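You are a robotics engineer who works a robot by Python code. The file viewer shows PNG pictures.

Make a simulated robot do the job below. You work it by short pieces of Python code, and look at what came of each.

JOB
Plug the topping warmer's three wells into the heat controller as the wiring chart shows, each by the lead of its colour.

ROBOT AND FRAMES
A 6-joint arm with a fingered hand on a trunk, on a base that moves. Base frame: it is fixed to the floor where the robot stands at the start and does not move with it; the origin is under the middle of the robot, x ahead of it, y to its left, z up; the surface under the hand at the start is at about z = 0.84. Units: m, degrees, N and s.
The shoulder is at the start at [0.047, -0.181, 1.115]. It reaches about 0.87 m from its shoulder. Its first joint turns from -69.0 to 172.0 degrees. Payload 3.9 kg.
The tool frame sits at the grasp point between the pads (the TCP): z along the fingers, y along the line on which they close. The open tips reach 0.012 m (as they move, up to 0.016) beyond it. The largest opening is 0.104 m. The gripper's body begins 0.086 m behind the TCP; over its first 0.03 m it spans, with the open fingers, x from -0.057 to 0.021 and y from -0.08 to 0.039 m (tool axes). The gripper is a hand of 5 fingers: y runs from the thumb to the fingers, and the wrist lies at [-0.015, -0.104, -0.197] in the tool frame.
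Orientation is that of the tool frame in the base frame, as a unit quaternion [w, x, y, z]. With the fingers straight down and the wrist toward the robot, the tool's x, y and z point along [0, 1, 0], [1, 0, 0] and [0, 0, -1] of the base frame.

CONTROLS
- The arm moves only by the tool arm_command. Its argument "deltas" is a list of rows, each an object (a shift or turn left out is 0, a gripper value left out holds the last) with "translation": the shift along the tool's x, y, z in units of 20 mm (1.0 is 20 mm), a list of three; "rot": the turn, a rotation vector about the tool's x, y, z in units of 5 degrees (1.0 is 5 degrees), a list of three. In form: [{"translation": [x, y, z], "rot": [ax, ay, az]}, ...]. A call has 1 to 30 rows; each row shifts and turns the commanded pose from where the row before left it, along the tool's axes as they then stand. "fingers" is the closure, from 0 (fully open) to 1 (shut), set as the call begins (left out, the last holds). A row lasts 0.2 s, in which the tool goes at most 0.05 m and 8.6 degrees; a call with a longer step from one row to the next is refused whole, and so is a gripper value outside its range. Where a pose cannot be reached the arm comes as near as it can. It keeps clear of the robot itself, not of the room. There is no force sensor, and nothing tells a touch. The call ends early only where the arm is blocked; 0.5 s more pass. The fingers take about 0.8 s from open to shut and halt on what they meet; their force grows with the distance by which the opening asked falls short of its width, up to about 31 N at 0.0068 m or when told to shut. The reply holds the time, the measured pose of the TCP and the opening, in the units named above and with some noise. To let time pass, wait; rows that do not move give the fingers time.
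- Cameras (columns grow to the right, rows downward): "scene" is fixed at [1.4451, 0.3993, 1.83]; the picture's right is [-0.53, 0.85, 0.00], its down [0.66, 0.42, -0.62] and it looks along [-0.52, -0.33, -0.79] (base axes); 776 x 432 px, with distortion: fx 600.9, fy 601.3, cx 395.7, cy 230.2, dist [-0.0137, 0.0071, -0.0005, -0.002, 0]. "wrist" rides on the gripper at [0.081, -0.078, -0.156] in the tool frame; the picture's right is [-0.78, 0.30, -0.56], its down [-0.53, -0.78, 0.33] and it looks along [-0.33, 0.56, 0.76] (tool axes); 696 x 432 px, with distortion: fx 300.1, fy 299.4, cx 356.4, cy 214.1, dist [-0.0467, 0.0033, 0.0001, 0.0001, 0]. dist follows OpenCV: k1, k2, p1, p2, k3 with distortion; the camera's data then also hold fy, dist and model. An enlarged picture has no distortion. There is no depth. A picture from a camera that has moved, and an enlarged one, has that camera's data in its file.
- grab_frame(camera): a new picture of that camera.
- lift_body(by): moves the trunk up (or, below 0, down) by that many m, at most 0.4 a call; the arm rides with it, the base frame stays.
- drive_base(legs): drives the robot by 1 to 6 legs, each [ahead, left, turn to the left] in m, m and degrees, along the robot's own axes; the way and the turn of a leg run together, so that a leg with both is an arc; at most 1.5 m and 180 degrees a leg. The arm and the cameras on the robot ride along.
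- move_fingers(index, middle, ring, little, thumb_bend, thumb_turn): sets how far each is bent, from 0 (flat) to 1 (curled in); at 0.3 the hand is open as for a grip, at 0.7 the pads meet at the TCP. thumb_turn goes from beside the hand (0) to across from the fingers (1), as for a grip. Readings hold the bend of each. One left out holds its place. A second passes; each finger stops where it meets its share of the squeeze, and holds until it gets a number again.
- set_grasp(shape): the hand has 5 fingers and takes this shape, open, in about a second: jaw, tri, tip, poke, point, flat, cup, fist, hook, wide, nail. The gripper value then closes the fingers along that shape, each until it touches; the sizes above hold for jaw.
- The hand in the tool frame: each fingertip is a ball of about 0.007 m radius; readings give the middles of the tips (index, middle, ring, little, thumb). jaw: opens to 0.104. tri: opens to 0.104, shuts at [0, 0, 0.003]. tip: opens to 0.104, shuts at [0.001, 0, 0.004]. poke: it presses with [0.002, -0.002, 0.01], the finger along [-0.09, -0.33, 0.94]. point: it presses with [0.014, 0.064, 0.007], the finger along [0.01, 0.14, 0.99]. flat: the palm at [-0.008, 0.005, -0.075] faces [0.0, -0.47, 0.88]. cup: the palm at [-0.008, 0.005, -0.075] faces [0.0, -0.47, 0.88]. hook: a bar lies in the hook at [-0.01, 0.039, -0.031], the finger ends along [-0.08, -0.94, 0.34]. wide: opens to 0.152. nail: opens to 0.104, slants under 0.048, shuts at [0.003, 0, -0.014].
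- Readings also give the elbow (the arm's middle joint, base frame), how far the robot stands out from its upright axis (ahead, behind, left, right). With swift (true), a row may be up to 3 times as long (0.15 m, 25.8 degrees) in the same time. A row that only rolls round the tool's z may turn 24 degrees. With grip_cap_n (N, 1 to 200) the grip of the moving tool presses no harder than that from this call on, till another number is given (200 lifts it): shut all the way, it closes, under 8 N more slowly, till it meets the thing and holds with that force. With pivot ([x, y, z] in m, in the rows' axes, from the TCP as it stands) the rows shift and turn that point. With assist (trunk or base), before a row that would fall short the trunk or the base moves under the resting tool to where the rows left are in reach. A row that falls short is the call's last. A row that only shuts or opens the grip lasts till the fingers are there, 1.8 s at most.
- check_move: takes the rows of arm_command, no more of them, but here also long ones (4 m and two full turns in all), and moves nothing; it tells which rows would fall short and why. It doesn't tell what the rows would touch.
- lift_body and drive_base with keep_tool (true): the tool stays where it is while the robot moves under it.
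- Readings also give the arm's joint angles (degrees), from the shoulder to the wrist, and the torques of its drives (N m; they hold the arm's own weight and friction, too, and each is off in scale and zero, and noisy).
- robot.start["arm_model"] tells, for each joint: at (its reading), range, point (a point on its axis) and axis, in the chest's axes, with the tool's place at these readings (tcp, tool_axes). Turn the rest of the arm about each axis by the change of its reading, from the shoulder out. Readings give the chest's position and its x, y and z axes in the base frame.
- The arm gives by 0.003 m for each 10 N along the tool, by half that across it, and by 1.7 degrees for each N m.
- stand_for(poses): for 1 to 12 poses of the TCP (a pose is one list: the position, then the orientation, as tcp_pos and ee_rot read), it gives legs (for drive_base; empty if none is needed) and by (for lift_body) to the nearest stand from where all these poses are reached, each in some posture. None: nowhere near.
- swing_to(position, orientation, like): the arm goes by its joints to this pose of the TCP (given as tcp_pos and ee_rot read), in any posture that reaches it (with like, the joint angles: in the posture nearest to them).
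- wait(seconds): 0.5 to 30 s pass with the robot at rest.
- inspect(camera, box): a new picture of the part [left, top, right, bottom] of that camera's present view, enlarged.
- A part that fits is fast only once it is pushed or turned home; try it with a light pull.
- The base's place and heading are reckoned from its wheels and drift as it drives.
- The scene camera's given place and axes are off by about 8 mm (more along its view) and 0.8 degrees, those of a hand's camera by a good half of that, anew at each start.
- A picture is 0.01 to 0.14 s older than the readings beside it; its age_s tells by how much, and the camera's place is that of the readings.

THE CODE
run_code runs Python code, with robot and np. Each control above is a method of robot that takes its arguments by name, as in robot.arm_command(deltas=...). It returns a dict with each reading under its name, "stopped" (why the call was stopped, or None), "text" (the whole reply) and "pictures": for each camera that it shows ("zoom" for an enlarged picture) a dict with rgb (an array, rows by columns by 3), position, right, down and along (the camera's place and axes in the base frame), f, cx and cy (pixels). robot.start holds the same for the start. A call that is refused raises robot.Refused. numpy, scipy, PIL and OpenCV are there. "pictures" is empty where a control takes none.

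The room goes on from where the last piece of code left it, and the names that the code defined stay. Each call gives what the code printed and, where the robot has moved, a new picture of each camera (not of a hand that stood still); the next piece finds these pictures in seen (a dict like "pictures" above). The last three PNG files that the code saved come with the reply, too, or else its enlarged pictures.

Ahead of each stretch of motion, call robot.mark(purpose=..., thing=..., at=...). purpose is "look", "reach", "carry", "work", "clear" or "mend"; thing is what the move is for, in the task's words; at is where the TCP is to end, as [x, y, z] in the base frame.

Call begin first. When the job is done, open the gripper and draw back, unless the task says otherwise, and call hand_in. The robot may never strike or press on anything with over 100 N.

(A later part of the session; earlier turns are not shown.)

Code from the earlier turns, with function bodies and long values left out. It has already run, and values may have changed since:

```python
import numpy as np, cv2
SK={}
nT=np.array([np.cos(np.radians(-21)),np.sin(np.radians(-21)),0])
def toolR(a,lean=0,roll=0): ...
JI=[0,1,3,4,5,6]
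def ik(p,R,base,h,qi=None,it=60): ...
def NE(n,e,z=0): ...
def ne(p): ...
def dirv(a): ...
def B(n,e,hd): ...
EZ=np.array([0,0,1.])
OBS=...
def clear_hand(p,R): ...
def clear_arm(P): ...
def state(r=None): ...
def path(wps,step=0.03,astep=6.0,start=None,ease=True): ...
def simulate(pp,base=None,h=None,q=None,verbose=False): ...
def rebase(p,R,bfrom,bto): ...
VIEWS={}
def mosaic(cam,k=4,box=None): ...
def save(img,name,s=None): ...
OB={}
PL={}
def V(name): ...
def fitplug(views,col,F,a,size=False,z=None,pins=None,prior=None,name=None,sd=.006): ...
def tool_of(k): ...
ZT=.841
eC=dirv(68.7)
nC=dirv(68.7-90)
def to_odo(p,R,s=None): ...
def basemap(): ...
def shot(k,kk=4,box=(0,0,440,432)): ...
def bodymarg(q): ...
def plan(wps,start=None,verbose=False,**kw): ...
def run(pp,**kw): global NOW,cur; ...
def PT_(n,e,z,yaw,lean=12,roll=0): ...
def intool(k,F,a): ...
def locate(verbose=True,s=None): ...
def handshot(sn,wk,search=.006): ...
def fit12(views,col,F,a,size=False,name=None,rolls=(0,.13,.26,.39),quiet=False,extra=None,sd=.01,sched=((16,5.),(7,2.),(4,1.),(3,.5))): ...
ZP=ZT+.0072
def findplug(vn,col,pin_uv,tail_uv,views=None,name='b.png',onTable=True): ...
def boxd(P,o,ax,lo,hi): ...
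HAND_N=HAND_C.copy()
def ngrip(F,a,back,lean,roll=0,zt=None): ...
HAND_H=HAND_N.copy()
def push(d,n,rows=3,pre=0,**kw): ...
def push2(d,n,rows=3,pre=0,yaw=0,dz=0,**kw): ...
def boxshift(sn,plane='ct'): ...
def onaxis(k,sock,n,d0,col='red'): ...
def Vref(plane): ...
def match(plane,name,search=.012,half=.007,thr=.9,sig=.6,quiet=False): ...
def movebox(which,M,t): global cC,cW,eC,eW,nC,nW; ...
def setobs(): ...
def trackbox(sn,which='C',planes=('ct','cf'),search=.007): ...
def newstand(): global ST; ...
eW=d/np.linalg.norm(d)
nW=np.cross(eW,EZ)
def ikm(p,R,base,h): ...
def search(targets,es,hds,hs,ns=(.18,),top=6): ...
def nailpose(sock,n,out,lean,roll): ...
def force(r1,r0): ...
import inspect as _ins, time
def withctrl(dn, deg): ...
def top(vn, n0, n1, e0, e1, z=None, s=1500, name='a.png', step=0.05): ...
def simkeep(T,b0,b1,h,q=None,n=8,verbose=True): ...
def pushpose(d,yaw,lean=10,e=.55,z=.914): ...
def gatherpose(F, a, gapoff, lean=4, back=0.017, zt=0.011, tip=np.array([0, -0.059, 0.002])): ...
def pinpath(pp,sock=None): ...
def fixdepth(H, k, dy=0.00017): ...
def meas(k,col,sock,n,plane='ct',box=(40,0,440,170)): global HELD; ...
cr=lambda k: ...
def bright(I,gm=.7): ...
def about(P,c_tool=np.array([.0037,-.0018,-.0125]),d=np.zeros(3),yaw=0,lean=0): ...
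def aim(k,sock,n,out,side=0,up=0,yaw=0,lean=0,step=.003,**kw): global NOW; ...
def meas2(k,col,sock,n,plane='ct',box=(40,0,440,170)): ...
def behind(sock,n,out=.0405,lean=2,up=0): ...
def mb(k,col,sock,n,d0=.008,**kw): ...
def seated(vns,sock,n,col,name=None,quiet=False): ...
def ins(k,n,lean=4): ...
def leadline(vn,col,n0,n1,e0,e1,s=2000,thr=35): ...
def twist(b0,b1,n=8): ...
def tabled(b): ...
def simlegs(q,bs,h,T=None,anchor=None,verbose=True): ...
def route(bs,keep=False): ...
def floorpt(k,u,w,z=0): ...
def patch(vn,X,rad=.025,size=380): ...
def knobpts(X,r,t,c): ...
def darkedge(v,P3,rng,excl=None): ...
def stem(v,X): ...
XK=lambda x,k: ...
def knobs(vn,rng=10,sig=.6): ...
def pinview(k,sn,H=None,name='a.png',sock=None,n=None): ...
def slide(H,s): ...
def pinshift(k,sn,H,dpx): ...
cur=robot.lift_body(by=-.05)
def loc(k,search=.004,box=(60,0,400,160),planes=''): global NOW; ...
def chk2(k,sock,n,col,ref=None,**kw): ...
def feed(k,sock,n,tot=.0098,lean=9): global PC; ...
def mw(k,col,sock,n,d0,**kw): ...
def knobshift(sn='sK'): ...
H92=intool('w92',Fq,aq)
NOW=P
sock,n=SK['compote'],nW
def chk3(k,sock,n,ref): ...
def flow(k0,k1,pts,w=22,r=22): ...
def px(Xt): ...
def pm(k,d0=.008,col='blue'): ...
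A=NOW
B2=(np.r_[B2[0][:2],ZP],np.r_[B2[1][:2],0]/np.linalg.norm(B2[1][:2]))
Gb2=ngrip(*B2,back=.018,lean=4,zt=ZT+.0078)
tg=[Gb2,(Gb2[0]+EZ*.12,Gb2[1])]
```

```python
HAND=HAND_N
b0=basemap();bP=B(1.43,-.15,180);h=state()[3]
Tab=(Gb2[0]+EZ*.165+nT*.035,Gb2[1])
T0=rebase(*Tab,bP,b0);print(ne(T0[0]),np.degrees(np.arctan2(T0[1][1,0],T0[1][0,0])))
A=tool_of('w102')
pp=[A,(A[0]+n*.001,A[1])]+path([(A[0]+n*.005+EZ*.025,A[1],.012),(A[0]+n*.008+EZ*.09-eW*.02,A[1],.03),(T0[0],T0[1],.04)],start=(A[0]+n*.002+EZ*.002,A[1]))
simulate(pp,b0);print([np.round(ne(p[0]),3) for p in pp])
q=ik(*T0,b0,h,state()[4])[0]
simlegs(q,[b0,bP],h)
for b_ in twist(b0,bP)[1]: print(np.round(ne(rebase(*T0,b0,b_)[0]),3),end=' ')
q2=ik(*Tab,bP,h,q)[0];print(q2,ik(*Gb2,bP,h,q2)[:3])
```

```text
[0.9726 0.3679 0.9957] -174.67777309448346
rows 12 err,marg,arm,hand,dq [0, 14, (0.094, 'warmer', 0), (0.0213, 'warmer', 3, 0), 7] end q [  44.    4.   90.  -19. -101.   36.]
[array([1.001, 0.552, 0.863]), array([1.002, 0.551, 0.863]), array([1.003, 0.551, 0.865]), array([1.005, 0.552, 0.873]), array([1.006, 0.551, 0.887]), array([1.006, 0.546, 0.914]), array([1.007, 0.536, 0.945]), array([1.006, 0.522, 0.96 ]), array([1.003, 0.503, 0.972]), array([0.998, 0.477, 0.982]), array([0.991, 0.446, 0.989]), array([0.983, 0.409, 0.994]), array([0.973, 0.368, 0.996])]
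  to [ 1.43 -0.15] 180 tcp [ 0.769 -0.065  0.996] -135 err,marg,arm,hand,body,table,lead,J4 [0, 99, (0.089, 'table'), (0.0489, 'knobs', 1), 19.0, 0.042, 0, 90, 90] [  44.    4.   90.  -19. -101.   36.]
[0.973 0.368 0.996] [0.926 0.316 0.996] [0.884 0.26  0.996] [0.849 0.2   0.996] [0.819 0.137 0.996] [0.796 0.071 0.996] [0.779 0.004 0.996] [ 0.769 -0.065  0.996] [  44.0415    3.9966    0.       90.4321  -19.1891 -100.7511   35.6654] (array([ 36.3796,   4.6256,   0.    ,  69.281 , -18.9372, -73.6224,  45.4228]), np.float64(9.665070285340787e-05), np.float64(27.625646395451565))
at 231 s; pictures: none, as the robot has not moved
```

```python
robot.mark(purpose='clear',thing='blue plug in COMPOTE',at=to_odo(*T0)[0].tolist())
# the commanded pose still lies 3.5 mm behind the measured one; that offset is released as the fingers open
off=NOW[0]-A[0];print(off*1000)
pp=[NOW,(A[0]+n*.003,A[1])]+path([(A[0]+n*.006+EZ*.025,A[1],.012),(A[0]+n*.008+EZ*.09-eW*.02,A[1],.03),(T0[0],T0[1],.04)],start=(A[0]+n*.003+EZ*.002,A[1]))
run(pp,fingers=.76)
robot.mark(purpose='reach',thing='blue lead, second plug',at=to_odo(*Gb2)[0].tolist())
route([bP])
VIEWS['s103c']=mosaic('scene',6,(320,355,449,427))
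seated(['s103c'],SK['compote'],nW,'blue','a.png')
```

```text
[ 3.1883 -0.4931 -0.0775]
{'stopped': None, 'time_s': 234.3, 'tcp_pos': [1.041, -0.0053, 0.9966], 'ee_rot': [-0.037, -0.067, 0.997, -0.002], 'opening': 0.0247, 'bend': [0.71, 0.93, 0.95, 0.96, 0.5, 1.0], 'joint angles': [43.7, 2.7, 0.0, 91.9, -20.5, -101.4, 35.4], 'robot x, y, heading': [1.3183, -0.6108, 142.7], 'chest position': [1.331, -0.6138, 1.2218]}
tips [[0.0019, 0.0203, -0.0135], [-0.0089, -0.0026, -0.0471], [-0.0256, -0.0067, -0.0551], [-0.036, -0.0084, -0.0618], [0.0027, -0.0213, -0.0154]]
torques [11.89, 0.98, -0.37, 6.66, -0.85, 0.57, -0.03]
miss mm [-0.9608 -0.7986  0.2726] [ 0.0381  0.2416 -0.0018]
legs [[-0.001  0.032 39.667]]
{'stopped': None, 'time_s': 236.7, 'tcp_pos': [0.7108, -0.355, 0.9951], 'ee_rot': [-0.034, -0.404, 0.914, -0.014], 'opening': 0.0247, 'bend': [0.71, 0.93, 0.95, 0.96, 0.5, 1.0], 'joint angles': [43.6, 2.7, 0.0, 92.0, -20.5, -101.5, 35.3], 'robot x, y, heading': [1.3091, -0.6376, -177.0], 'chest position': [1.3245, -0.6335, 1.2231]}
tips [[0.0019, 0.0203, -0.0135], [-0.0089, -0.0026, -0.0471], [-0.0256, -0.0067, -0.0551], [-0.036, -0.0084, -0.0618], [0.0027, -0.0213, -0.0154]]
[]
base ne [ 1.4282 -0.1466  0.    ] -179.36680327257892 tcp ne [ 0.7662 -0.0706  0.9957] reading [ 0.7708 -0.0701  0.9944]
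blue gap mm 0.17 yaw 1.9 pitch 0.9 off [-0.25  0.09] cost 0.20 [139]
at 237 s; pictures: scene, wrist, a.png
```

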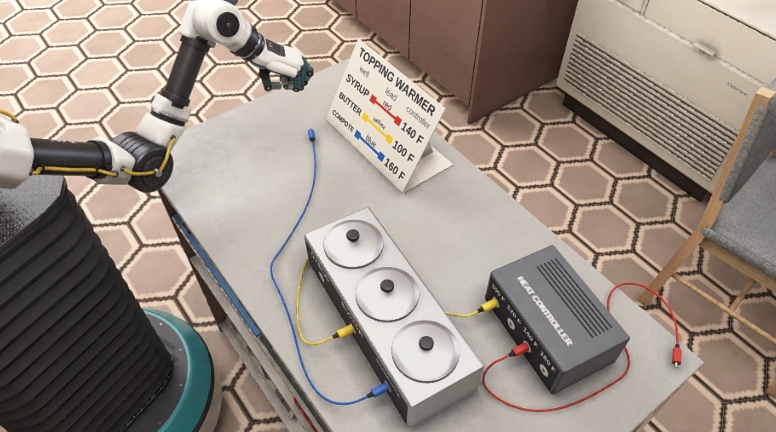

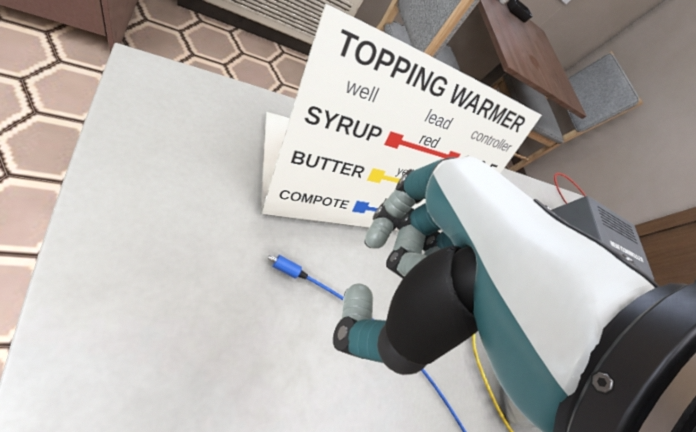

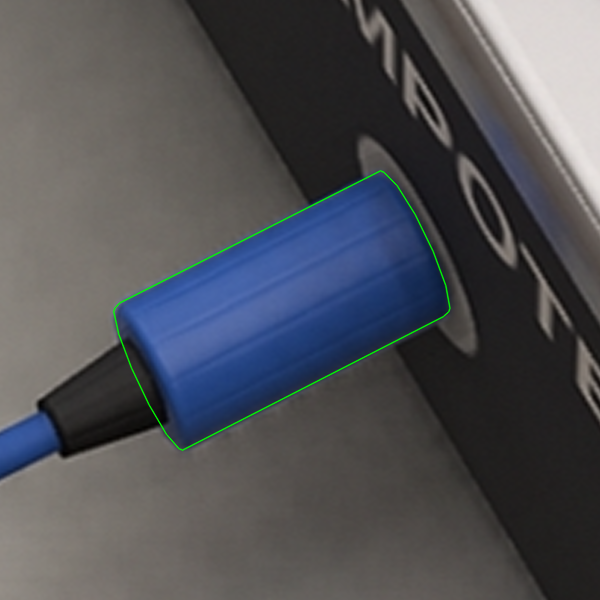

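```python
shot('w104',3,(230,0,560,300))
match('sg','w104',search=.015,half=.01,thr=.85);locate(False)
handshot('s104','w104',search=.006);locate(False);match('sg','w104',search=.004,half=.01,thr=.85);locate()
NOW=tool_of('w104');print(ne(NOW[0]))
shot('w104b',6,(235,230,350,300))
f=fitplug([V('w104b')],'blue',*B2,z=ZP)
f=fit12([V('w104b'),V('s102b')],'blue',*f,name='b.png')
B2=(np.r_[f[0][:2],ZP],np.r_[f[1][:2],0]/np.linalg.norm(f[1][:2]))
Gb2=ngrip(*B2,back=.018,lean=4,zt=ZT+.0078)
pp=plan([(Gb2[0]+EZ*.06+nT*.006,Gb2[1],.032),(Gb2[0]+EZ*.02,Gb2[1],.02),(Gb2[0]+EZ*.005,Gb2[1],.009)])
```

```text
sg w104 47 of 47 shift mm [0.8 0.5]
sg w104 41 of 41 shift mm [-0.6 -1.6]
{'w104': (41, 1.03)} stand [10.23, 2.89, 0.02, 0.05, 0.03, -2.2] noise [0.01, -0.01, -0.03, 0.23, 0.26, 0.02]
[ 0.7731 -0.0709  0.9959]
blue front [ 0.6506 -0.3374  0.8448] ne [ 0.7283 -0.0818  0.8448] yaw -134.8 pitch 0.5 r 0.0073 L 0.0278
blue front ne [ 0.7282 -0.0821  0.8452] yaw -135.0 pitch 0.4 roll 22 r 0.00740 L 0.02790 cost 0.127 [233, 92] [-0.   0.3  0.4 -0.4]
rows 8 err,marg,arm,hand,dq [np.float64(0.0001), 14, (0.07, 'table', 7), (0.0113, 'table', 11, 8), 5] end q [ 36.   5.  71. -19. -75.  46.]
check: every row is in reach
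at 237 s; pictures: scene, wrist, b.png
```

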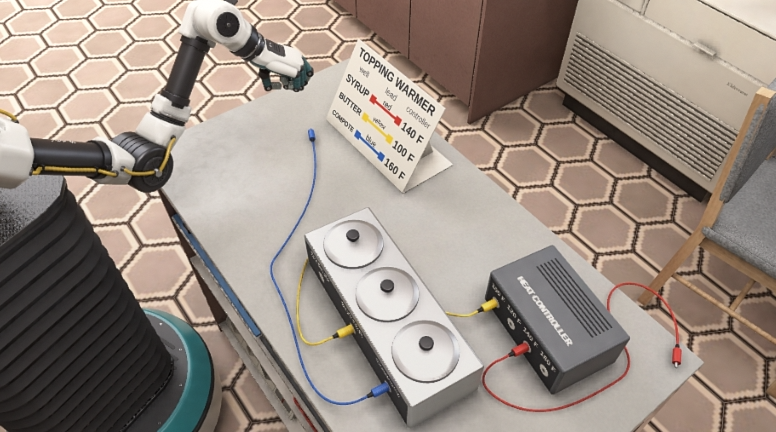

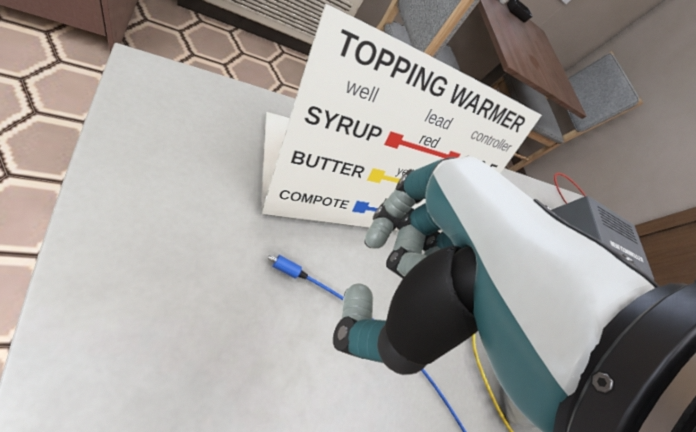

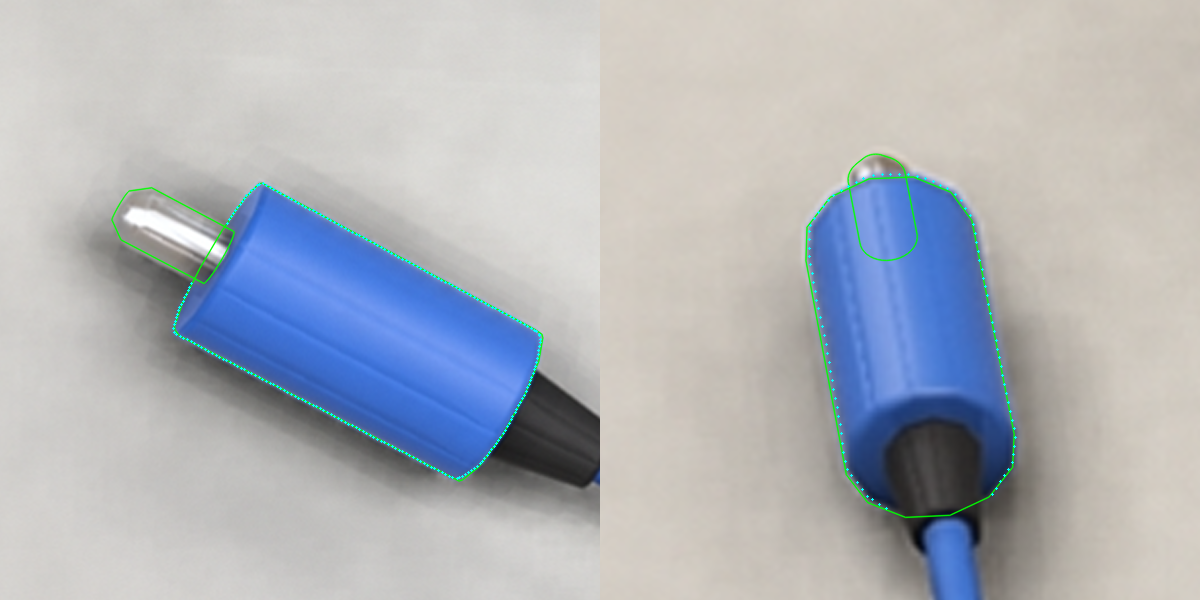

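```python
pp=plan([(Gb2[0]+EZ*.06+nT*.006,Gb2[1],.032),(Gb2[0]+EZ*.02,Gb2[1],.02),(Gb2[0]+EZ*.004,Gb2[1],.009)])
run(pp)
shot('w105',4,(290,0,600,270))
match('sg','w105',search=.004,half=.01,thr=.85);handshot('s105','w105',search=.005);locate()
shot('w105b',6,(290,205,420,340))
v=V('w105b');f=fit12([v],'blue',*B2,name='b.png')
g_=intool('w105',*f);print('slid',(slide(g_,.0018)[0]-.018*g_[1])*1000);P=tool_of('w105');T=np.array(cur['fingertips']);print('tips height',[(P[0]+P[1]@t)[2]-ZT for t in T[[0,4]]])
r_free=cur
```

```text
rows 8 err,marg,arm,hand,dq [np.float64(0.0001), 14, (0.069, 'table', 8), (0.0103, 'table', 11, 8), 5] end q [ 36.   5.  70. -19. -74.  46.]
check: every row is in reach
{'stopped': None, 'time_s': 239.5, 'tcp_pos': [0.6761, -0.3391, 0.8345], 'ee_rot': [-0.03, -0.402, 0.915, -0.015], 'opening': 0.0247, 'bend': [0.71, 0.93, 0.95, 0.96, 0.5, 1.0], 'joint angles': [36.3, 4.3, 0.0, 70.8, -19.3, -75.3, 45.5], 'robot x, y, heading': [1.3091, -0.6376, -177.0], 'chest position': [1.3245, -0.6339, 1.2231]}
tips [[0.0019, 0.0203, -0.0135], [-0.0089, -0.0026, -0.0471], [-0.0256, -0.0067, -0.0551], [-0.036, -0.0084, -0.0618], [0.0027, -0.0213, -0.0154]]
torques [12.42, 1.52, -0.57, 7.66, -1.08, 0.55, -0.04]
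miss mm [-0.8079 -3.2552 -0.6743] [ 0.0315 -0.2224  0.1964]
sg w105 27 of 27 shift mm [-1.1  0.6]
{'w104': (41, 0.98), 'w105': (27, 0.5), 's105': [0.3, 0.2, 0.3, 0.4]} stand [10.49, 3.24, 0.14, 0.03, 0.03, -2.24] noise [0.52, -0.3, -0.13, -0.02, -0.03, 0.04]
blue front ne [ 0.728  -0.0827  0.8455] yaw -135.4 pitch 0.0 roll 27 r 0.00740 L 0.02790 cost 0.164 [353] [ 0. -0.]
   w105 in tool: pin tip [26.964  -0.7519 -9.0667] centre [  3.6192  -0.8697 -10.6691] lean 3.9 yaw 0.3 tips mid [  2.3   -0.5  -14.45]
slid [-0.9777 -0.1019 -9.4425]
tips height [np.float64(0.010503809048368562), np.float64(0.012785425196670364)]
at 240 s; pictures: scene, wrist, b.png
```

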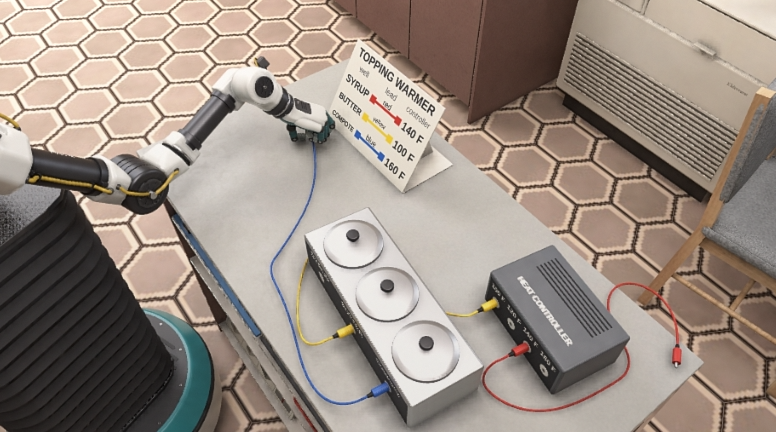

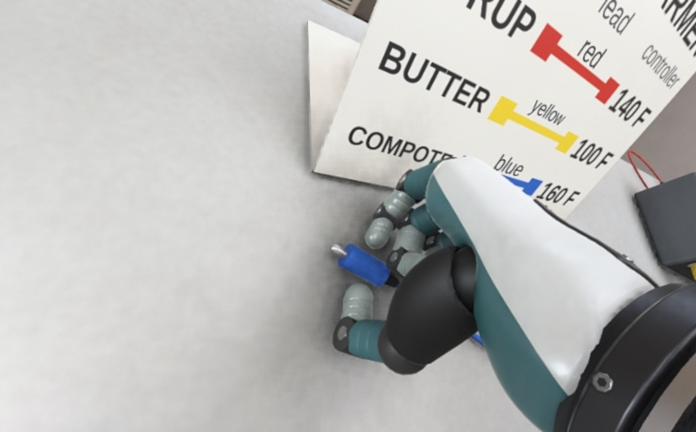

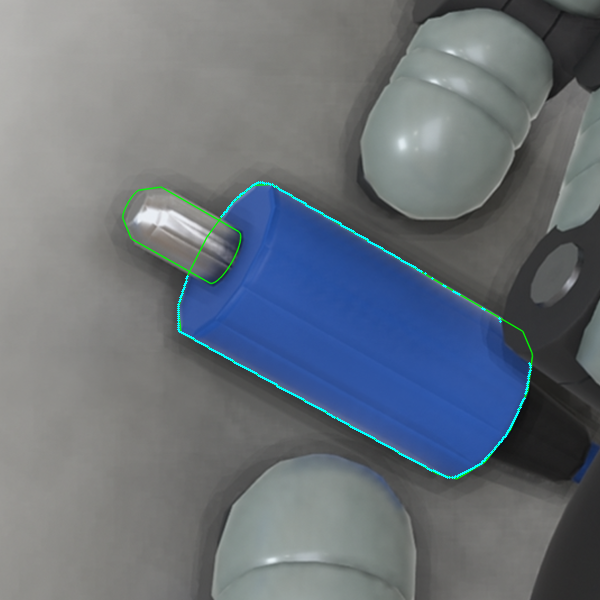

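```python
Pd=(NOW[0]-EZ*.0036-B2[1]*.002,NOW[1])
run([NOW,(NOW[0]-EZ*.001-B2[1]*.002,NOW[1]),Pd]);print(force(cur,r_free))
Pe=(Pd[0]-EZ*.0003,Pd[1])
run([NOW,Pe,Pe],fingers=1.0,grip_cap_n=5)
print(cur['opening'])
if .0095<cur['opening']<.0145:
    robot.mark(purpose='carry',thing='blue lead, second plug, to 160 F',at=to_odo(Pe[0]+EZ*.036,Pe[1])[0].tolist())
    run([NOW]+[(Pe[0]+EZ*z,Pe[1]) for z in (.004,.012,.020,.028,.036)])
shot('w106',4,(290,0,600,270));shot('w106b',6,(290,205,420,340));save(bright(np.hstack([cr('w92b'),cr('w106b')])),'a.png')
match('sg','w106',search=.004,half=.01,thr=.85);handshot('s106','w106',search=.005);locate()
p,R=tool_of('w106');Fq,aq=fit12([V('w106b')],'blue',p+R@H92[0],R@H92[1],name='b.png');H106=intool('w106',Fq,aq)
```

```text
{'stopped': None, 'time_s': 240.2, 'tcp_pos': [0.6767, -0.3372, 0.8332], 'ee_rot': [-0.032, -0.401, 0.915, -0.016], 'opening': 0.0248, 'bend': [0.71, 0.93, 0.95, 0.96, 0.5, 1.0], 'joint angles': [35.9, 4.5, 0.0, 71.0, -19.1, -75.0, 45.5], 'robot x, y, heading': [1.3091, -0.6376, -177.0], 'chest position': [1.3248, -0.6339, 1.2232]}
tips [[0.0027, 0.0208, -0.0139], [-0.0089, -0.0026, -0.0471], [-0.0256, -0.0067, -0.0551], [-0.036, -0.0084, -0.0618], [0.0027, -0.0213, -0.0154]]
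torques [10.96, 1.84, -0.64, 6.21, -0.92, 0.3, 0.01]
miss mm [-1.7414 -2.2956  1.9899] [-0.1834 -0.0503  0.051 ]
[-1.3  0.8 -3.5]
{'stopped': None, 'time_s': 241.1, 'tcp_pos': [0.6765, -0.3369, 0.8331], 'ee_rot': [-0.031, -0.401, 0.915, -0.016], 'opening': 0.0115, 'bend': [0.74, 0.93, 0.95, 0.96, 0.5, 1.0], 'joint angles': [36.0, 4.5, 0.0, 70.9, -19.1, -75.0, 45.5], 'robot x, y, heading': [1.3091, -0.6376, -177.0], 'chest position': [1.3248, -0.634, 1.2231]}
tips [[0.0029, 0.0124, -0.0133], [-0.0093, -0.0028, -0.0476], [-0.0256, -0.0067, -0.0551], [-0.036, -0.0084, -0.0618], [0.002, -0.0148, -0.0156]]
torques [10.39, 0.69, 0.16, 7.09, -0.89, 0.28, -0.05]
miss mm [-1.9295 -1.9879  2.1901] [-0.1416 -0.157   0.0526]
0.0115
{'stopped': None, 'time_s': 242.7, 'tcp_pos': [0.6761, -0.3371, 0.8668], 'ee_rot': [-0.031, -0.401, 0.915, -0.016], 'opening': 0.0093, 'bend': [0.74, 1.0, 1.0, 1.0, 0.5, 1.0], 'joint angles': [37.7, 4.8, 0.0, 75.0, -18.4, -80.4, 43.4], 'robot x, y, heading': [1.3091, -0.6376, -177.0], 'chest position': [1.3245, -0.6339, 1.2231]}
tips [[0.0029, 0.0114, -0.013], [-0.0092, -0.0022, -0.0564], [-0.0244, -0.0034, -0.0635], [-0.0372, -0.0058, -0.0694], [0.003, -0.0143, -0.0155]]
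torques [12.17, 2.43, -0.05, 7.63, -1.08, 0.53, 0.09]
miss mm [-2.3205 -2.1907 -0.1098] [-0.1416 -0.157   0.0526]
sg w106 34 of 34 shift mm [-0.8  1. ]
{'w104': (41, 0.9), 'w105': (27, 0.52), 'w106': (34, 2.65), 's105': [0.2, 0.2, 0.3, 0.4], 's106': [0.9, 0.6, 0.9]} stand [10.58, 2.92, 0.26, 0.07, 0.03, -2.3] noise [-0.72, -0.6, 0.37, 0.09, 0.36, -0.05]
blue front ne [ 0.7276 -0.0822  0.8809] yaw -135.6 pitch 3.8 roll 0 r 0.00740 L 0.02790 cost 0.221 [316] [ 0. -0.]
   w106 in tool: pin tip [ 29.9963  -0.9718 -12.2714] centre [  6.5975  -1.2004 -12.2515] lean -0.0 yaw 0.6 tips mid [  2.95  -1.45 -14.25]
at 243 s; pictures: scene, wrist, a.png, b.png
```

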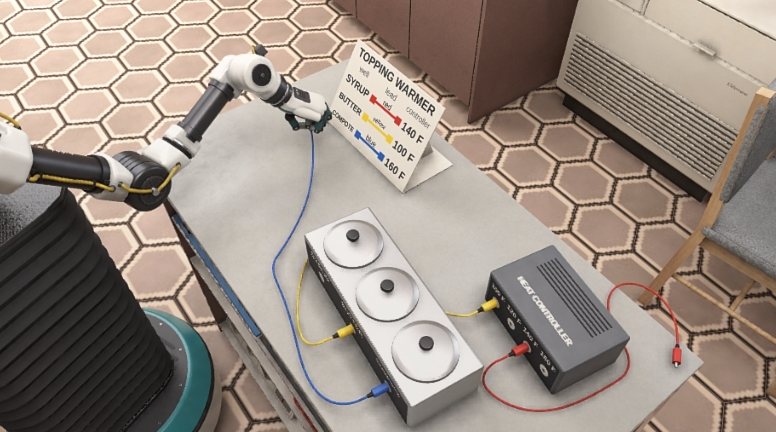

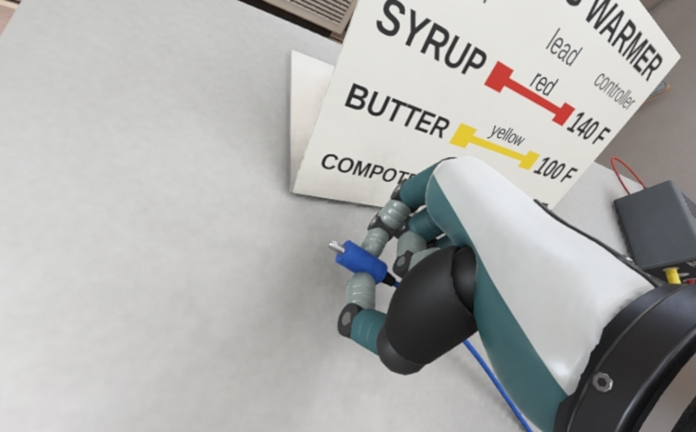

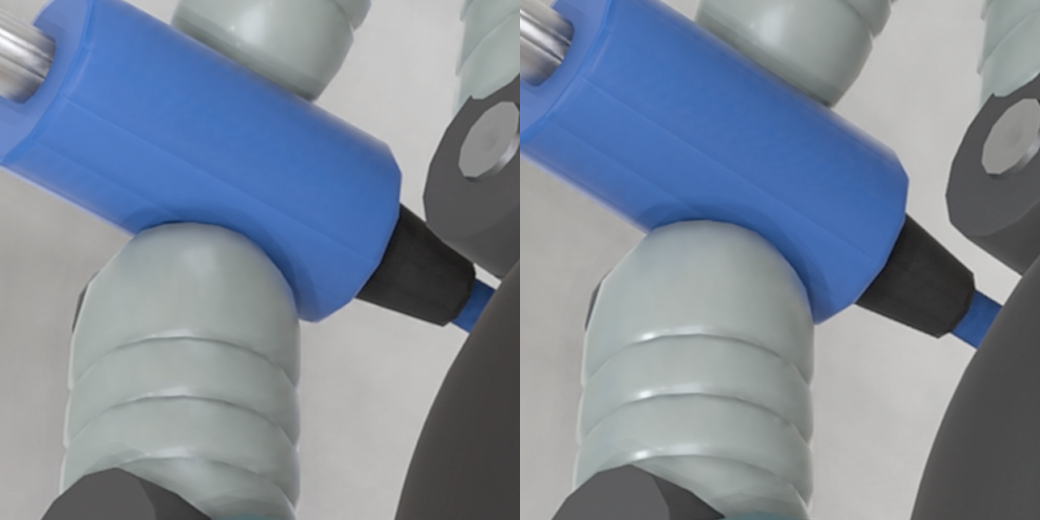

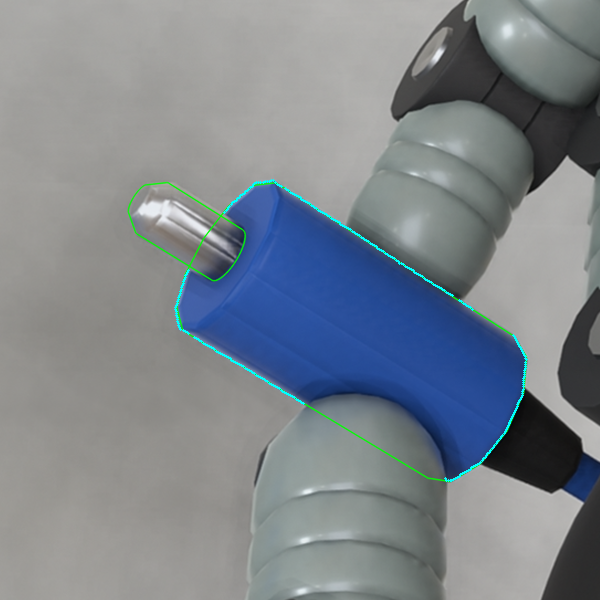

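```python
VIEWS['s106c']=mosaic('scene',6,(330,100,459,200))
print([k for k in VIEWS if k[0]=='s'][:60])
print(PL['sg']['ref'])
match('sg','s106c',search=.004,half=.01,thr=.85)
for k in [k for k in OB if k[0]=='s106c']:OB.pop(k)
match('sg','s102b',search=.004,half=.01,thr=.85)
for k in [k for k in OB if k[0]=='s102b']:OB.pop(k)
save(V('s106c'),'a.png');save(V('w106'),'b.png',.7)
```

```text
['s0', 's3', 's4', 's5', 's6', 's7', 's9', 's10', 's10b', 's11', 's12', 's13', 's14', 's15', 's16', 's17', 's18', 's20', 's21', 's28', 's29', 's30', 's31', 's32', 's33', 's34', 's35', 's37', 's39', 's40', 's41', 's43', 's44', 's45', 's46', 's46b', 's50', 's50b', 's51', 's52', 's52b', 's53', 's53b', 's54', 's55', 's56', 's57', 's58', 's59', 's60', 's61', 's62', 's63', 's64', 's65', 's66', 's67', 's67b', 's67c', 's68']
s0
sg s106c 42 of 42 shift mm [-0.1 -0.2]
sg s102b 13 of 13 shift mm [-0. -0.]
at 243 s; pictures: a.png, b.png
```

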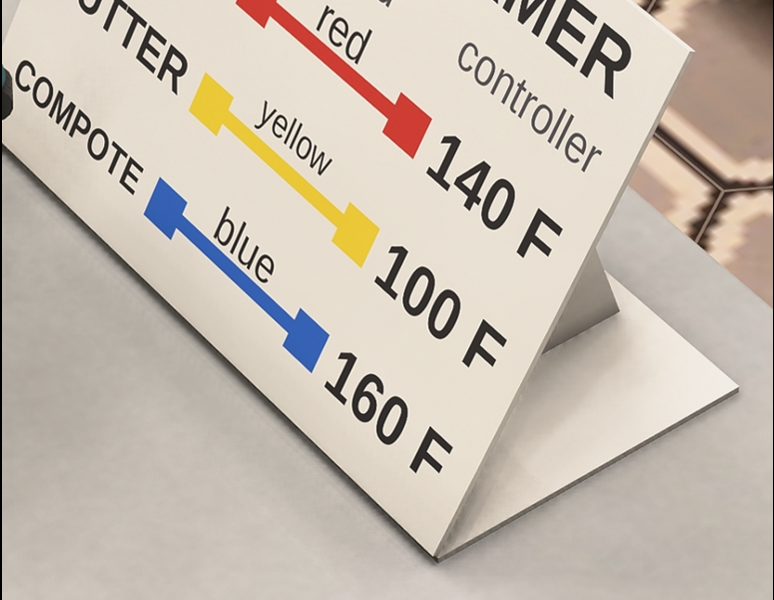

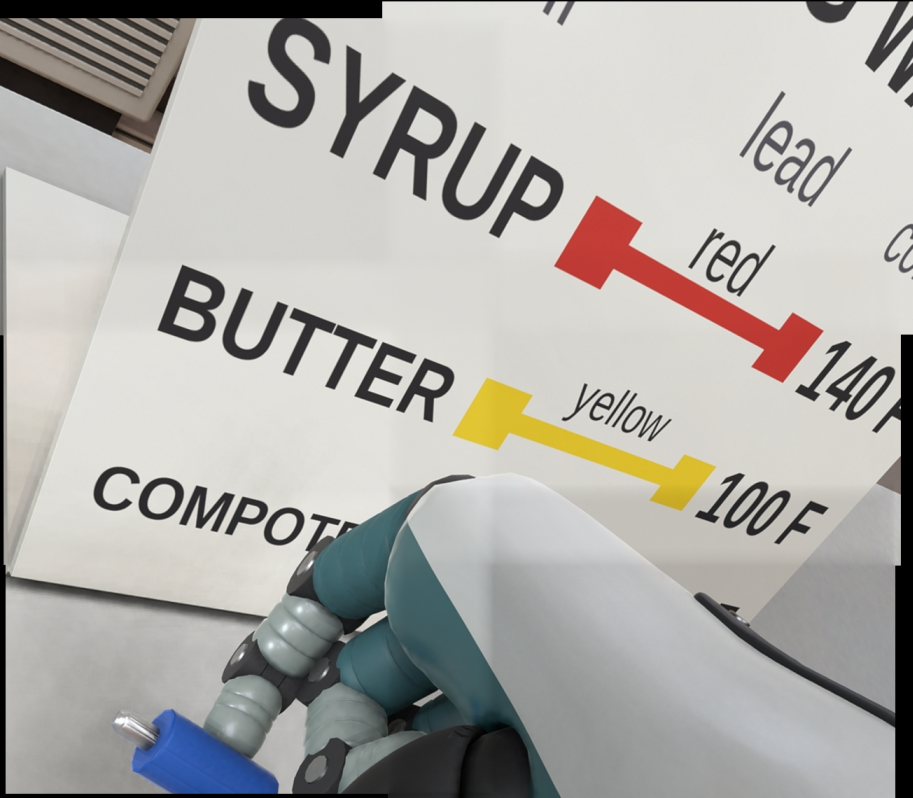

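```python
for k in [k for k in OB if k[0]=='w106']:OB.pop(k)
locate()
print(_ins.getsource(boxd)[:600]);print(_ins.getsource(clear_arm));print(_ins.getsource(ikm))
HAND=HAND_H
def plugclear(T,sk,nn,Hm):
    W=T[0]+Hm[:,:3]@T[1].T;d=W-SK[sk];s=np.clip(d@nn,0,.028);return round(float((np.linalg.norm(d-np.outer(s,nn),axis=1)-.0074-Hm[:,3]).min()),4)
HAND_8=HAND_H*.45+HAND_N*.55
for roll in (0,-8,-15,-22):
    T=[nailpose(SK['160'],nC,o,l,roll) for o,l in((.025,4),(.016,11),(.032,3))]
    print(roll,[(plugclear(t,'140',nC,HAND_H),plugclear(t,'140',nC,HAND_8)) for t in T],[clear_hand(*t) for t in T[:2]])
for roll in (-10,-16):
    tg=[nailpose(SK['160'],nC,.045,4,roll),nailpose(SK['160'],nC,.016,11,roll)];tg.append((tg[0][0]+EZ*.1,tg[0][1]))
    print('roll',roll);search(tg,es=(.05,.12,.2,.28,.36),hds=(155,165,175,185),hs=(.104,.17),ns=(1.415,),top=6)
```

```text
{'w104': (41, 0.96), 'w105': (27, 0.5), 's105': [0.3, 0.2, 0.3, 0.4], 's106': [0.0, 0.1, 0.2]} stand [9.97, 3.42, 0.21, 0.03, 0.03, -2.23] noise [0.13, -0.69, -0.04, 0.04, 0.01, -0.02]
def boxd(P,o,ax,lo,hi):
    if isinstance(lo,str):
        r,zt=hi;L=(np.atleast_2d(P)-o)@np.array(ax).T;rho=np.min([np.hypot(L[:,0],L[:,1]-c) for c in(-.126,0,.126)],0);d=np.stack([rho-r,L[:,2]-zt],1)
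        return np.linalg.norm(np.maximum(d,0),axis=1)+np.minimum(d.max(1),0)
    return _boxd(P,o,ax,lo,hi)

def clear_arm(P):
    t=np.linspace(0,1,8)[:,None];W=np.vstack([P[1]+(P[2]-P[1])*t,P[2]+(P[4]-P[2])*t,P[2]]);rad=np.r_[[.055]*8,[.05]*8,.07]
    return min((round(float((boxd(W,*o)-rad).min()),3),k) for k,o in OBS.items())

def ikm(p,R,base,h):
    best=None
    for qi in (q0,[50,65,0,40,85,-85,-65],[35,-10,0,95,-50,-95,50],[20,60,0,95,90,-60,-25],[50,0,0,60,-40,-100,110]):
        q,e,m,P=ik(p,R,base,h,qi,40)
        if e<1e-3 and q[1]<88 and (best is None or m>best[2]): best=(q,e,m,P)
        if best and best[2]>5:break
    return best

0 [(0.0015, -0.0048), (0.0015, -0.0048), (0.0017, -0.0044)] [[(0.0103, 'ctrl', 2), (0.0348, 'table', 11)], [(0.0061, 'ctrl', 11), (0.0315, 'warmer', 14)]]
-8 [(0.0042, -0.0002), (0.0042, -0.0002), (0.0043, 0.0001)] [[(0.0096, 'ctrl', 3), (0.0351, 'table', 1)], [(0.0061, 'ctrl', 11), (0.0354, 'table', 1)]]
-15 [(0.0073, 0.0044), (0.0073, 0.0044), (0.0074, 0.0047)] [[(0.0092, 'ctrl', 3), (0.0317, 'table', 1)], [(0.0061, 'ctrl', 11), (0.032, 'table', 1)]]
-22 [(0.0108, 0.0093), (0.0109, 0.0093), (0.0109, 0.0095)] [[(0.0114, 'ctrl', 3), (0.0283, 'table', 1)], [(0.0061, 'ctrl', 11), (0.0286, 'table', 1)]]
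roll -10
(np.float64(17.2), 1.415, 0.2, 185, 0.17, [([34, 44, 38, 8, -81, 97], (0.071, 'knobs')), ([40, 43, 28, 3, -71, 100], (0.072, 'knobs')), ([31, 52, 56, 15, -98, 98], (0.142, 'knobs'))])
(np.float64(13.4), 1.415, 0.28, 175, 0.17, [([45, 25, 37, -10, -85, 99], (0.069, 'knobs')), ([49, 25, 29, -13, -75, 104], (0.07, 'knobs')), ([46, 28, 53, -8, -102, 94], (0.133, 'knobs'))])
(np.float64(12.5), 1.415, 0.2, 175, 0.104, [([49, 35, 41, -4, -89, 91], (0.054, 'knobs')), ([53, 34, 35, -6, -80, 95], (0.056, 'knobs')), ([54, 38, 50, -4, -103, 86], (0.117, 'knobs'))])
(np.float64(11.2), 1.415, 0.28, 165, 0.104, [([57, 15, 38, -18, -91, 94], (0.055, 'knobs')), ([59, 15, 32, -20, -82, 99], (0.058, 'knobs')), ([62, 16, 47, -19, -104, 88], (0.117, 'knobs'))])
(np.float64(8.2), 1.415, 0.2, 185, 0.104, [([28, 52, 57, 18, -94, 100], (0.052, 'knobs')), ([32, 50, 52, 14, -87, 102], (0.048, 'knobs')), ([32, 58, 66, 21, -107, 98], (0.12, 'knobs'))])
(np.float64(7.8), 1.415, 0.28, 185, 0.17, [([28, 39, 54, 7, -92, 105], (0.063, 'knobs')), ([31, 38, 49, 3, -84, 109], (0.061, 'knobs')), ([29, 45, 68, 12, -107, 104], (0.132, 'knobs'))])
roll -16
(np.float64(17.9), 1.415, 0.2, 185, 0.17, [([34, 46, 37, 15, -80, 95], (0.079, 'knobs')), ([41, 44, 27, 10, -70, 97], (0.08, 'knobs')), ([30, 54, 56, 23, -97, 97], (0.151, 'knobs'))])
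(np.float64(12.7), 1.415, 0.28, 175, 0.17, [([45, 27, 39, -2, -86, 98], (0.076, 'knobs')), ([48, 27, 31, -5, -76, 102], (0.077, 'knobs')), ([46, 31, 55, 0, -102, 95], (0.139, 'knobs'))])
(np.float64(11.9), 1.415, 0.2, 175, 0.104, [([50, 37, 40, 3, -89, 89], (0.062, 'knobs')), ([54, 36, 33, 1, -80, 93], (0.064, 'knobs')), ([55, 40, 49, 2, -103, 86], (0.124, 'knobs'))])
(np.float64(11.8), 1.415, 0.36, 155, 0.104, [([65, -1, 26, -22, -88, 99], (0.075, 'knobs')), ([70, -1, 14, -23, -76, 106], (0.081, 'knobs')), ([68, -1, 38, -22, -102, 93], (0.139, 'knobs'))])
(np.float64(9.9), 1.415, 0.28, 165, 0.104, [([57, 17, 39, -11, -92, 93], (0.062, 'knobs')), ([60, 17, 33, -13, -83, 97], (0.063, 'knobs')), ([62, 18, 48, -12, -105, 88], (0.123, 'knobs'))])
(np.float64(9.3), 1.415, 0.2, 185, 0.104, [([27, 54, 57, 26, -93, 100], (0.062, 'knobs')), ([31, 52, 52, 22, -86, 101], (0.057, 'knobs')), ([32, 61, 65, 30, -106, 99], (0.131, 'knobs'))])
at 243 s; pictures: none, as the robot has not moved
```

```python
VIEWS['s106d']=mosaic('scene',6,(440,280,569,380))
seated(['s106d'],SK['100'],nC,'yellow','a.png');seated(['s106d'],SK['140'],nC,'red','b.png')
roll=-15
tg=[nailpose(SK['160'],nC,.045,4,roll),nailpose(SK['160'],nC,.016,11,roll)];tg.append((tg[0][0]+EZ*.1,tg[0][1]))
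t100=nailpose(SK['100'],nC,.032,0,-10);print(clear_hand(*t100),clear_hand(*nailpose(SK['100'],nC,.042,0,-10)))
search(tg+[t100],es=(.14,.18,.22,.26),hds=(172,178,184),hs=(.12,.17,.21),ns=(1.405,),top=8)
```

```text
yellow gap mm 0.78 yaw -0.6 pitch 2.8 off [-0.12  0.05] cost 0.20 [126]
red gap mm 0.38 yaw -0.3 pitch -0.7 off [-0.09  0.03] cost 0.20 [124]
[(0.0116, 'ctrl', 3), (0.0232, 'warmer', 10)] [(0.0142, 'warmer', 10), (0.0214, 'ctrl', 3)]
(np.float64(19.4), 1.405, 0.22, 184, 0.21, [([32, 41, 37, 12, -77, 98], (0.084, 'knobs')), ([39, 40, 26, 7, -67, 101], (0.085, 'knobs')), ([26, 50, 59, 21, -96, 101], (0.157, 'knobs')), ([48, 25, 24, -9, -82, 106], (0.09, 'knobs'))])
(np.float64(19.0), 1.405, 0.18, 184, 0.17, [([35, 46, 35, 15, -79, 93], (0.078, 'knobs')), ([43, 45, 24, 9, -68, 95], (0.081, 'knobs')), ([30, 54, 55, 23, -96, 96], (0.15, 'knobs')), ([45, 31, 34, -5, -89, 101], (0.077, 'knobs'))])
(np.float64(17.8), 1.405, 0.14, 184, 0.12, [([38, 53, 36, 18, -82, 88], (0.071, 'knobs')), ([46, 50, 26, 12, -72, 90], (0.073, 'knobs')), ([38, 59, 51, 23, -97, 89], (0.139, 'knobs')), ([44, 37, 44, 0, -96, 97], (0.057, 'knobs'))])
(np.float64(15.4), 1.405, 0.22, 178, 0.17, [([41, 36, 37, 4, -82, 95], (0.076, 'knobs')), ([46, 35, 29, 1, -72, 98], (0.077, 'knobs')), ([41, 41, 55, 8, -100, 93], (0.141, 'knobs')), ([54, 20, 23, -15, -85, 104], (0.085, 'knobs'))])
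(np.float64(14.8), 1.405, 0.26, 184, 0.21, [([28, 39, 47, 12, -84, 103], (0.08, 'knobs')), ([32, 38, 41, 8, -75, 106], (0.078, 'knobs')), ([25, 47, 66, 20, -100, 105], (0.153, 'knobs')), ([46, 22, 29, -11, -86, 109], (0.087, 'knobs'))])
(np.float64(14.0), 1.405, 0.22, 184, 0.17, [([28, 45, 49, 16, -86, 100], (0.073, 'knobs')), ([32, 43, 42, 12, -78, 102], (0.072, 'knobs')), ([27, 53, 64, 23, -101, 101], (0.146, 'knobs')), ([43, 27, 39, -7, -93, 104], (0.072, 'knobs'))])
(np.float64(13.2), 1.405, 0.18, 178, 0.12, [([43, 42, 41, 8, -87, 90], (0.065, 'knobs')), ([48, 41, 35, 5, -78, 93], (0.066, 'knobs')), ([47, 46, 53, 9, -102, 88], (0.128, 'knobs')), ([52, 25, 39, -11, -95, 97], (0.06, 'knobs'))])
(np.float64(12.4), 1.405, 0.18, 184, 0.12, [([28, 52, 52, 23, -90, 97], (0.065, 'knobs')), ([33, 50, 46, 18, -82, 99], (0.062, 'knobs')), ([31, 59, 62, 28, -103, 97], (0.135, 'knobs')), ([42, 34, 50, -2, -100, 100], (0.051, 'knobs'))])
at 243 s; pictures: a.png, b.png
```

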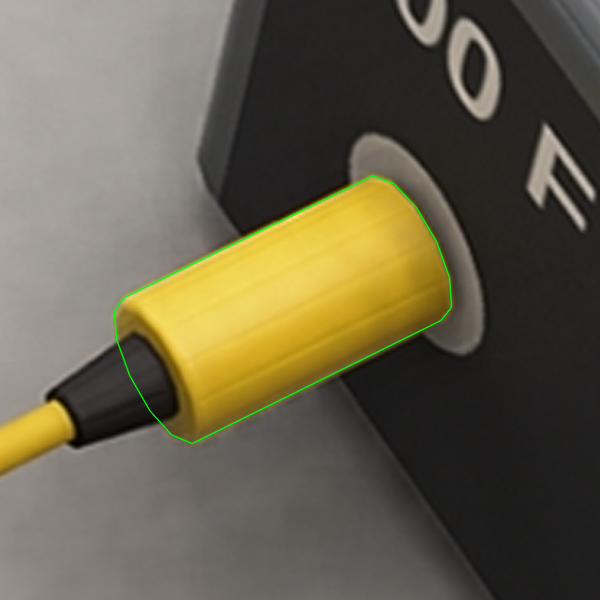

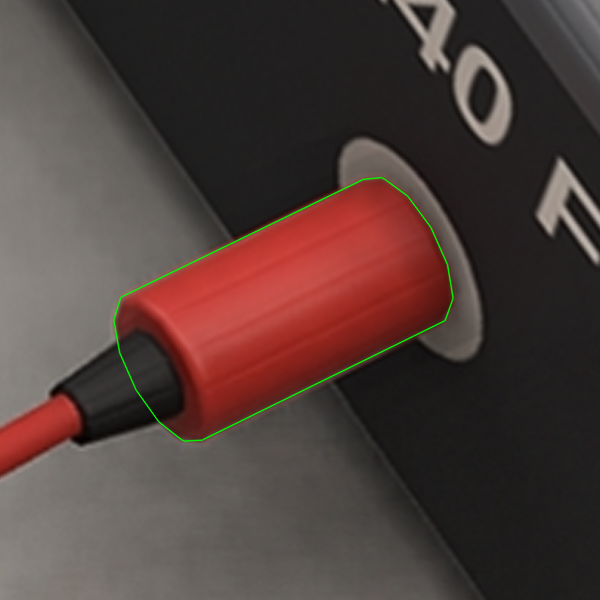

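```python
HAND=HAND_H
NOW=tool_of('w106');b0=basemap();h0=state()[3];bC=B(1.408,.16,183.5);dh=.045;h1=h0+dh
for n1,e1,y1 in ((1.02,.2,185),(1.0,.2,185),(1.02,.26,185),(1.0,.26,180)):
  for z1 in (.96,):
    P1=PT_(n1,e1,z1,y1,4);r_=ik(*P1,b0,h1,state()[4]);print(n1,e1,y1,np.round(r_[0]),round(r_[1],4),round(r_[2]),round(bodymarg(r_[0])),clear_arm(r_[3]),np.round(ne(rebase(*P1,b0,bC)[0]),3))
q=r_[0]
for pt in ((1.0,.6,.96,178),(1.0,.70,.95,172),(.93,.74,.94,165),(.84,.73,.93,155)):
    R_=toolR(dirv(pt[3]),4,-8);T=(NE(*pt[:3]),R_);r_=ik(*T,bC,h1,q);q=r_[0];print(pt,np.round(r_[0]),round(r_[1],4),round(r_[2]),round(bodymarg(r_[0])),clear_arm(r_[3]),clear_hand(*T)[0])
```

```text
1.02 0.2 185 [ -24.   53.    0.  145.   32. -133.  127.] 0.1471 -18 18 (0.253, 'table') [0.983 0.487 0.96 ]
1.0 0.2 185 [ -21.   59.    0.  143.   41. -131.  133.] 0.1588 -16 19 (0.257, 'table') [0.963 0.486 0.96 ]
1.02 0.26 185 [ -31.   66.    0.  135.   26. -111.  127.] 0.1055 4 14 (0.222, 'table') [0.98  0.547 0.96 ]
1.0 0.26 180 [ -24.   68.    0.  141.   56. -125.  146.] 0.2084 -10 18 (0.243, 'table') [0.96  0.546 0.96 ]
(1.0, 0.6, 0.96, 178) [ -21.   70.    0.  144.   70. -127.  153.] 0.2546 -12 20 (0.182, 'warmer') (0.0427, 'warmer', 1)
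(1.0, 0.7, 0.95, 172) [ -23.   69.    0.  130.   63. -126.  147.] 0.2874 -11 18 (0.13, 'knobs') (0.0621, 'warmer', 11)
(0.93, 0.74, 0.94, 165) [-41.  94.   0. 111.  71. -72. 140.] 0.2581 25 9 (0.073, 'knobs') (0.0776, 'warmer', 11)
(0.84, 0.73, 0.93, 155) [ -4.  73.   0.  70.  46. -83. 105.] 0.0 32 28 (0.142, 'knobs') (0.0555, 'warmer', 11)
at 243 s; pictures: none, as the robot has not moved
```

```python
h1=h0+.04
res=[]
for hd in (152,156,160):
  b1=B(1.43,-.10,hd)
  for n1,e1 in ((.99,.33),(.99,.40),(.99,.46)):
    for dy in (-15,-5,5,15):
      T=PT_(n1,e1,.965,hd+dy,4);r_=ikm(*T,b1,h1)
      if r_ is None:continue
      res.append((round(min(r_[2],bodymarg(r_[0]),128-r_[0][3]),1),hd,n1,e1,dy,np.round(r_[0][JI]).astype(int).tolist(),np.round(ne(rebase(*T,b1,b0)[0]),3).tolist()))
for x in sorted(res,reverse=True)[:14]:print(x)
search(tg+[t100],es=(.16,.2,.24),hds=(176,180),hs=(h1,),ns=(1.40,),top=8)
```

```text
(np.float64(20.3), 160, 0.99, 0.46, 15, [12, 50, 98, 15, -95, 76], [0.819, 0.221, 0.965])
(np.float64(17.4), 156, 0.99, 0.46, 15, [22, 37, 92, 2, -98, 68], [0.795, 0.178, 0.965])
(np.float64(17.4), 152, 0.99, 0.46, 15, [30, 28, 85, -8, -98, 64], [0.774, 0.133, 0.965])
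(np.float64(14.1), 152, 0.99, 0.46, 5, [33, 25, 81, -14, -101, 71], [0.774, 0.133, 0.965])
(np.float64(13.9), 160, 0.99, 0.46, 5, [17, 44, 94, 7, -101, 79], [0.819, 0.221, 0.965])
(np.float64(13.1), 156, 0.99, 0.46, 5, [26, 33, 87, -5, -102, 73], [0.795, 0.178, 0.965])
(np.float64(12.0), 160, 0.99, 0.4, 15, [13, 40, 105, 6, -103, 74], [0.841, 0.165, 0.965])
(np.float64(12.0), 152, 0.99, 0.4, 15, [28, 20, 92, -15, -103, 64], [0.803, 0.08, 0.965])
(np.float64(11.0), 156, 0.99, 0.4, 15, [22, 29, 98, -6, -104, 67], [0.82, 0.123, 0.965])
(np.float64(11.0), 152, 0.99, 0.46, -5, [37, 23, 75, -19, -104, 78], [0.774, 0.133, 0.965])
(np.float64(9.5), 156, 0.99, 0.46, -5, [30, 30, 82, -10, -106, 79], [0.795, 0.178, 0.965])
(np.float64(9.0), 160, 0.99, 0.46, -5, [22, 40, 89, 0, -106, 83], [0.819, 0.221, 0.965])
(np.float64(8.8), 152, 0.99, 0.4, 5, [31, 18, 88, -21, -106, 70], [0.803, 0.08, 0.965])
(np.float64(8.5), 152, 0.99, 0.33, 15, [27, 9, 97, -27, -106, 61], [0.837, 0.019, 0.965])
(np.float64(14.4), 1.4, 0.2, 176, 0.14450000000000005, [([44, 37, 39, 4, -85, 92], (0.071, 'knobs')), ([48, 36, 31, 1, -75, 95], (0.072, 'knobs')), ([45, 41, 53, 6, -101, 89], (0.133, 'knobs')), ([53, 20, 30, -15, -90, 100], (0.074, 'knobs'))])
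(np.float64(12.5), 1.4, 0.2, 180, 0.14450000000000005, [([35, 43, 46, 12, -88, 95], (0.068, 'knobs')), ([39, 41, 40, 8, -79, 98], (0.067, 'knobs')), ([37, 48, 59, 15, -102, 94], (0.133, 'knobs')), ([47, 25, 40, -10, -95, 100], (0.065, 'knobs'))])
(np.float64(9.9), 1.4, 0.16, 180, 0.14450000000000005, [([44, 44, 31, 9, -79, 89], (0.076, 'knobs')), ([56, 42, 12, 1, -64, 90], (0.085, 'knobs')), ([42, 50, 49, 13, -97, 88], (0.142, 'knobs')), ([49, 29, 34, -8, -90, 98], (0.07, 'knobs'))])
(np.float64(9.3), 1.4, 0.24, 176, 0.14450000000000005, [([39, 34, 49, 4, -91, 96], (0.064, 'knobs')), ([42, 33, 43, 1, -82, 99], (0.064, 'knobs')), ([43, 38, 60, 5, -106, 93], (0.125, 'knobs')), ([52, 17, 34, -16, -93, 103], (0.07, 'knobs'))])
(np.float64(7.7), 1.4, 0.24, 180, 0.14450000000000005, [([32, 40, 55, 11, -93, 99], (0.064, 'knobs')), ([35, 39, 50, 8, -85, 102], (0.061, 'knobs')), ([35, 45, 66, 14, -107, 98], (0.127, 'knobs')), ([47, 21, 43, -12, -97, 103], (0.061, 'knobs'))])
at 243 s; pictures: none, as the robot has not moved
```

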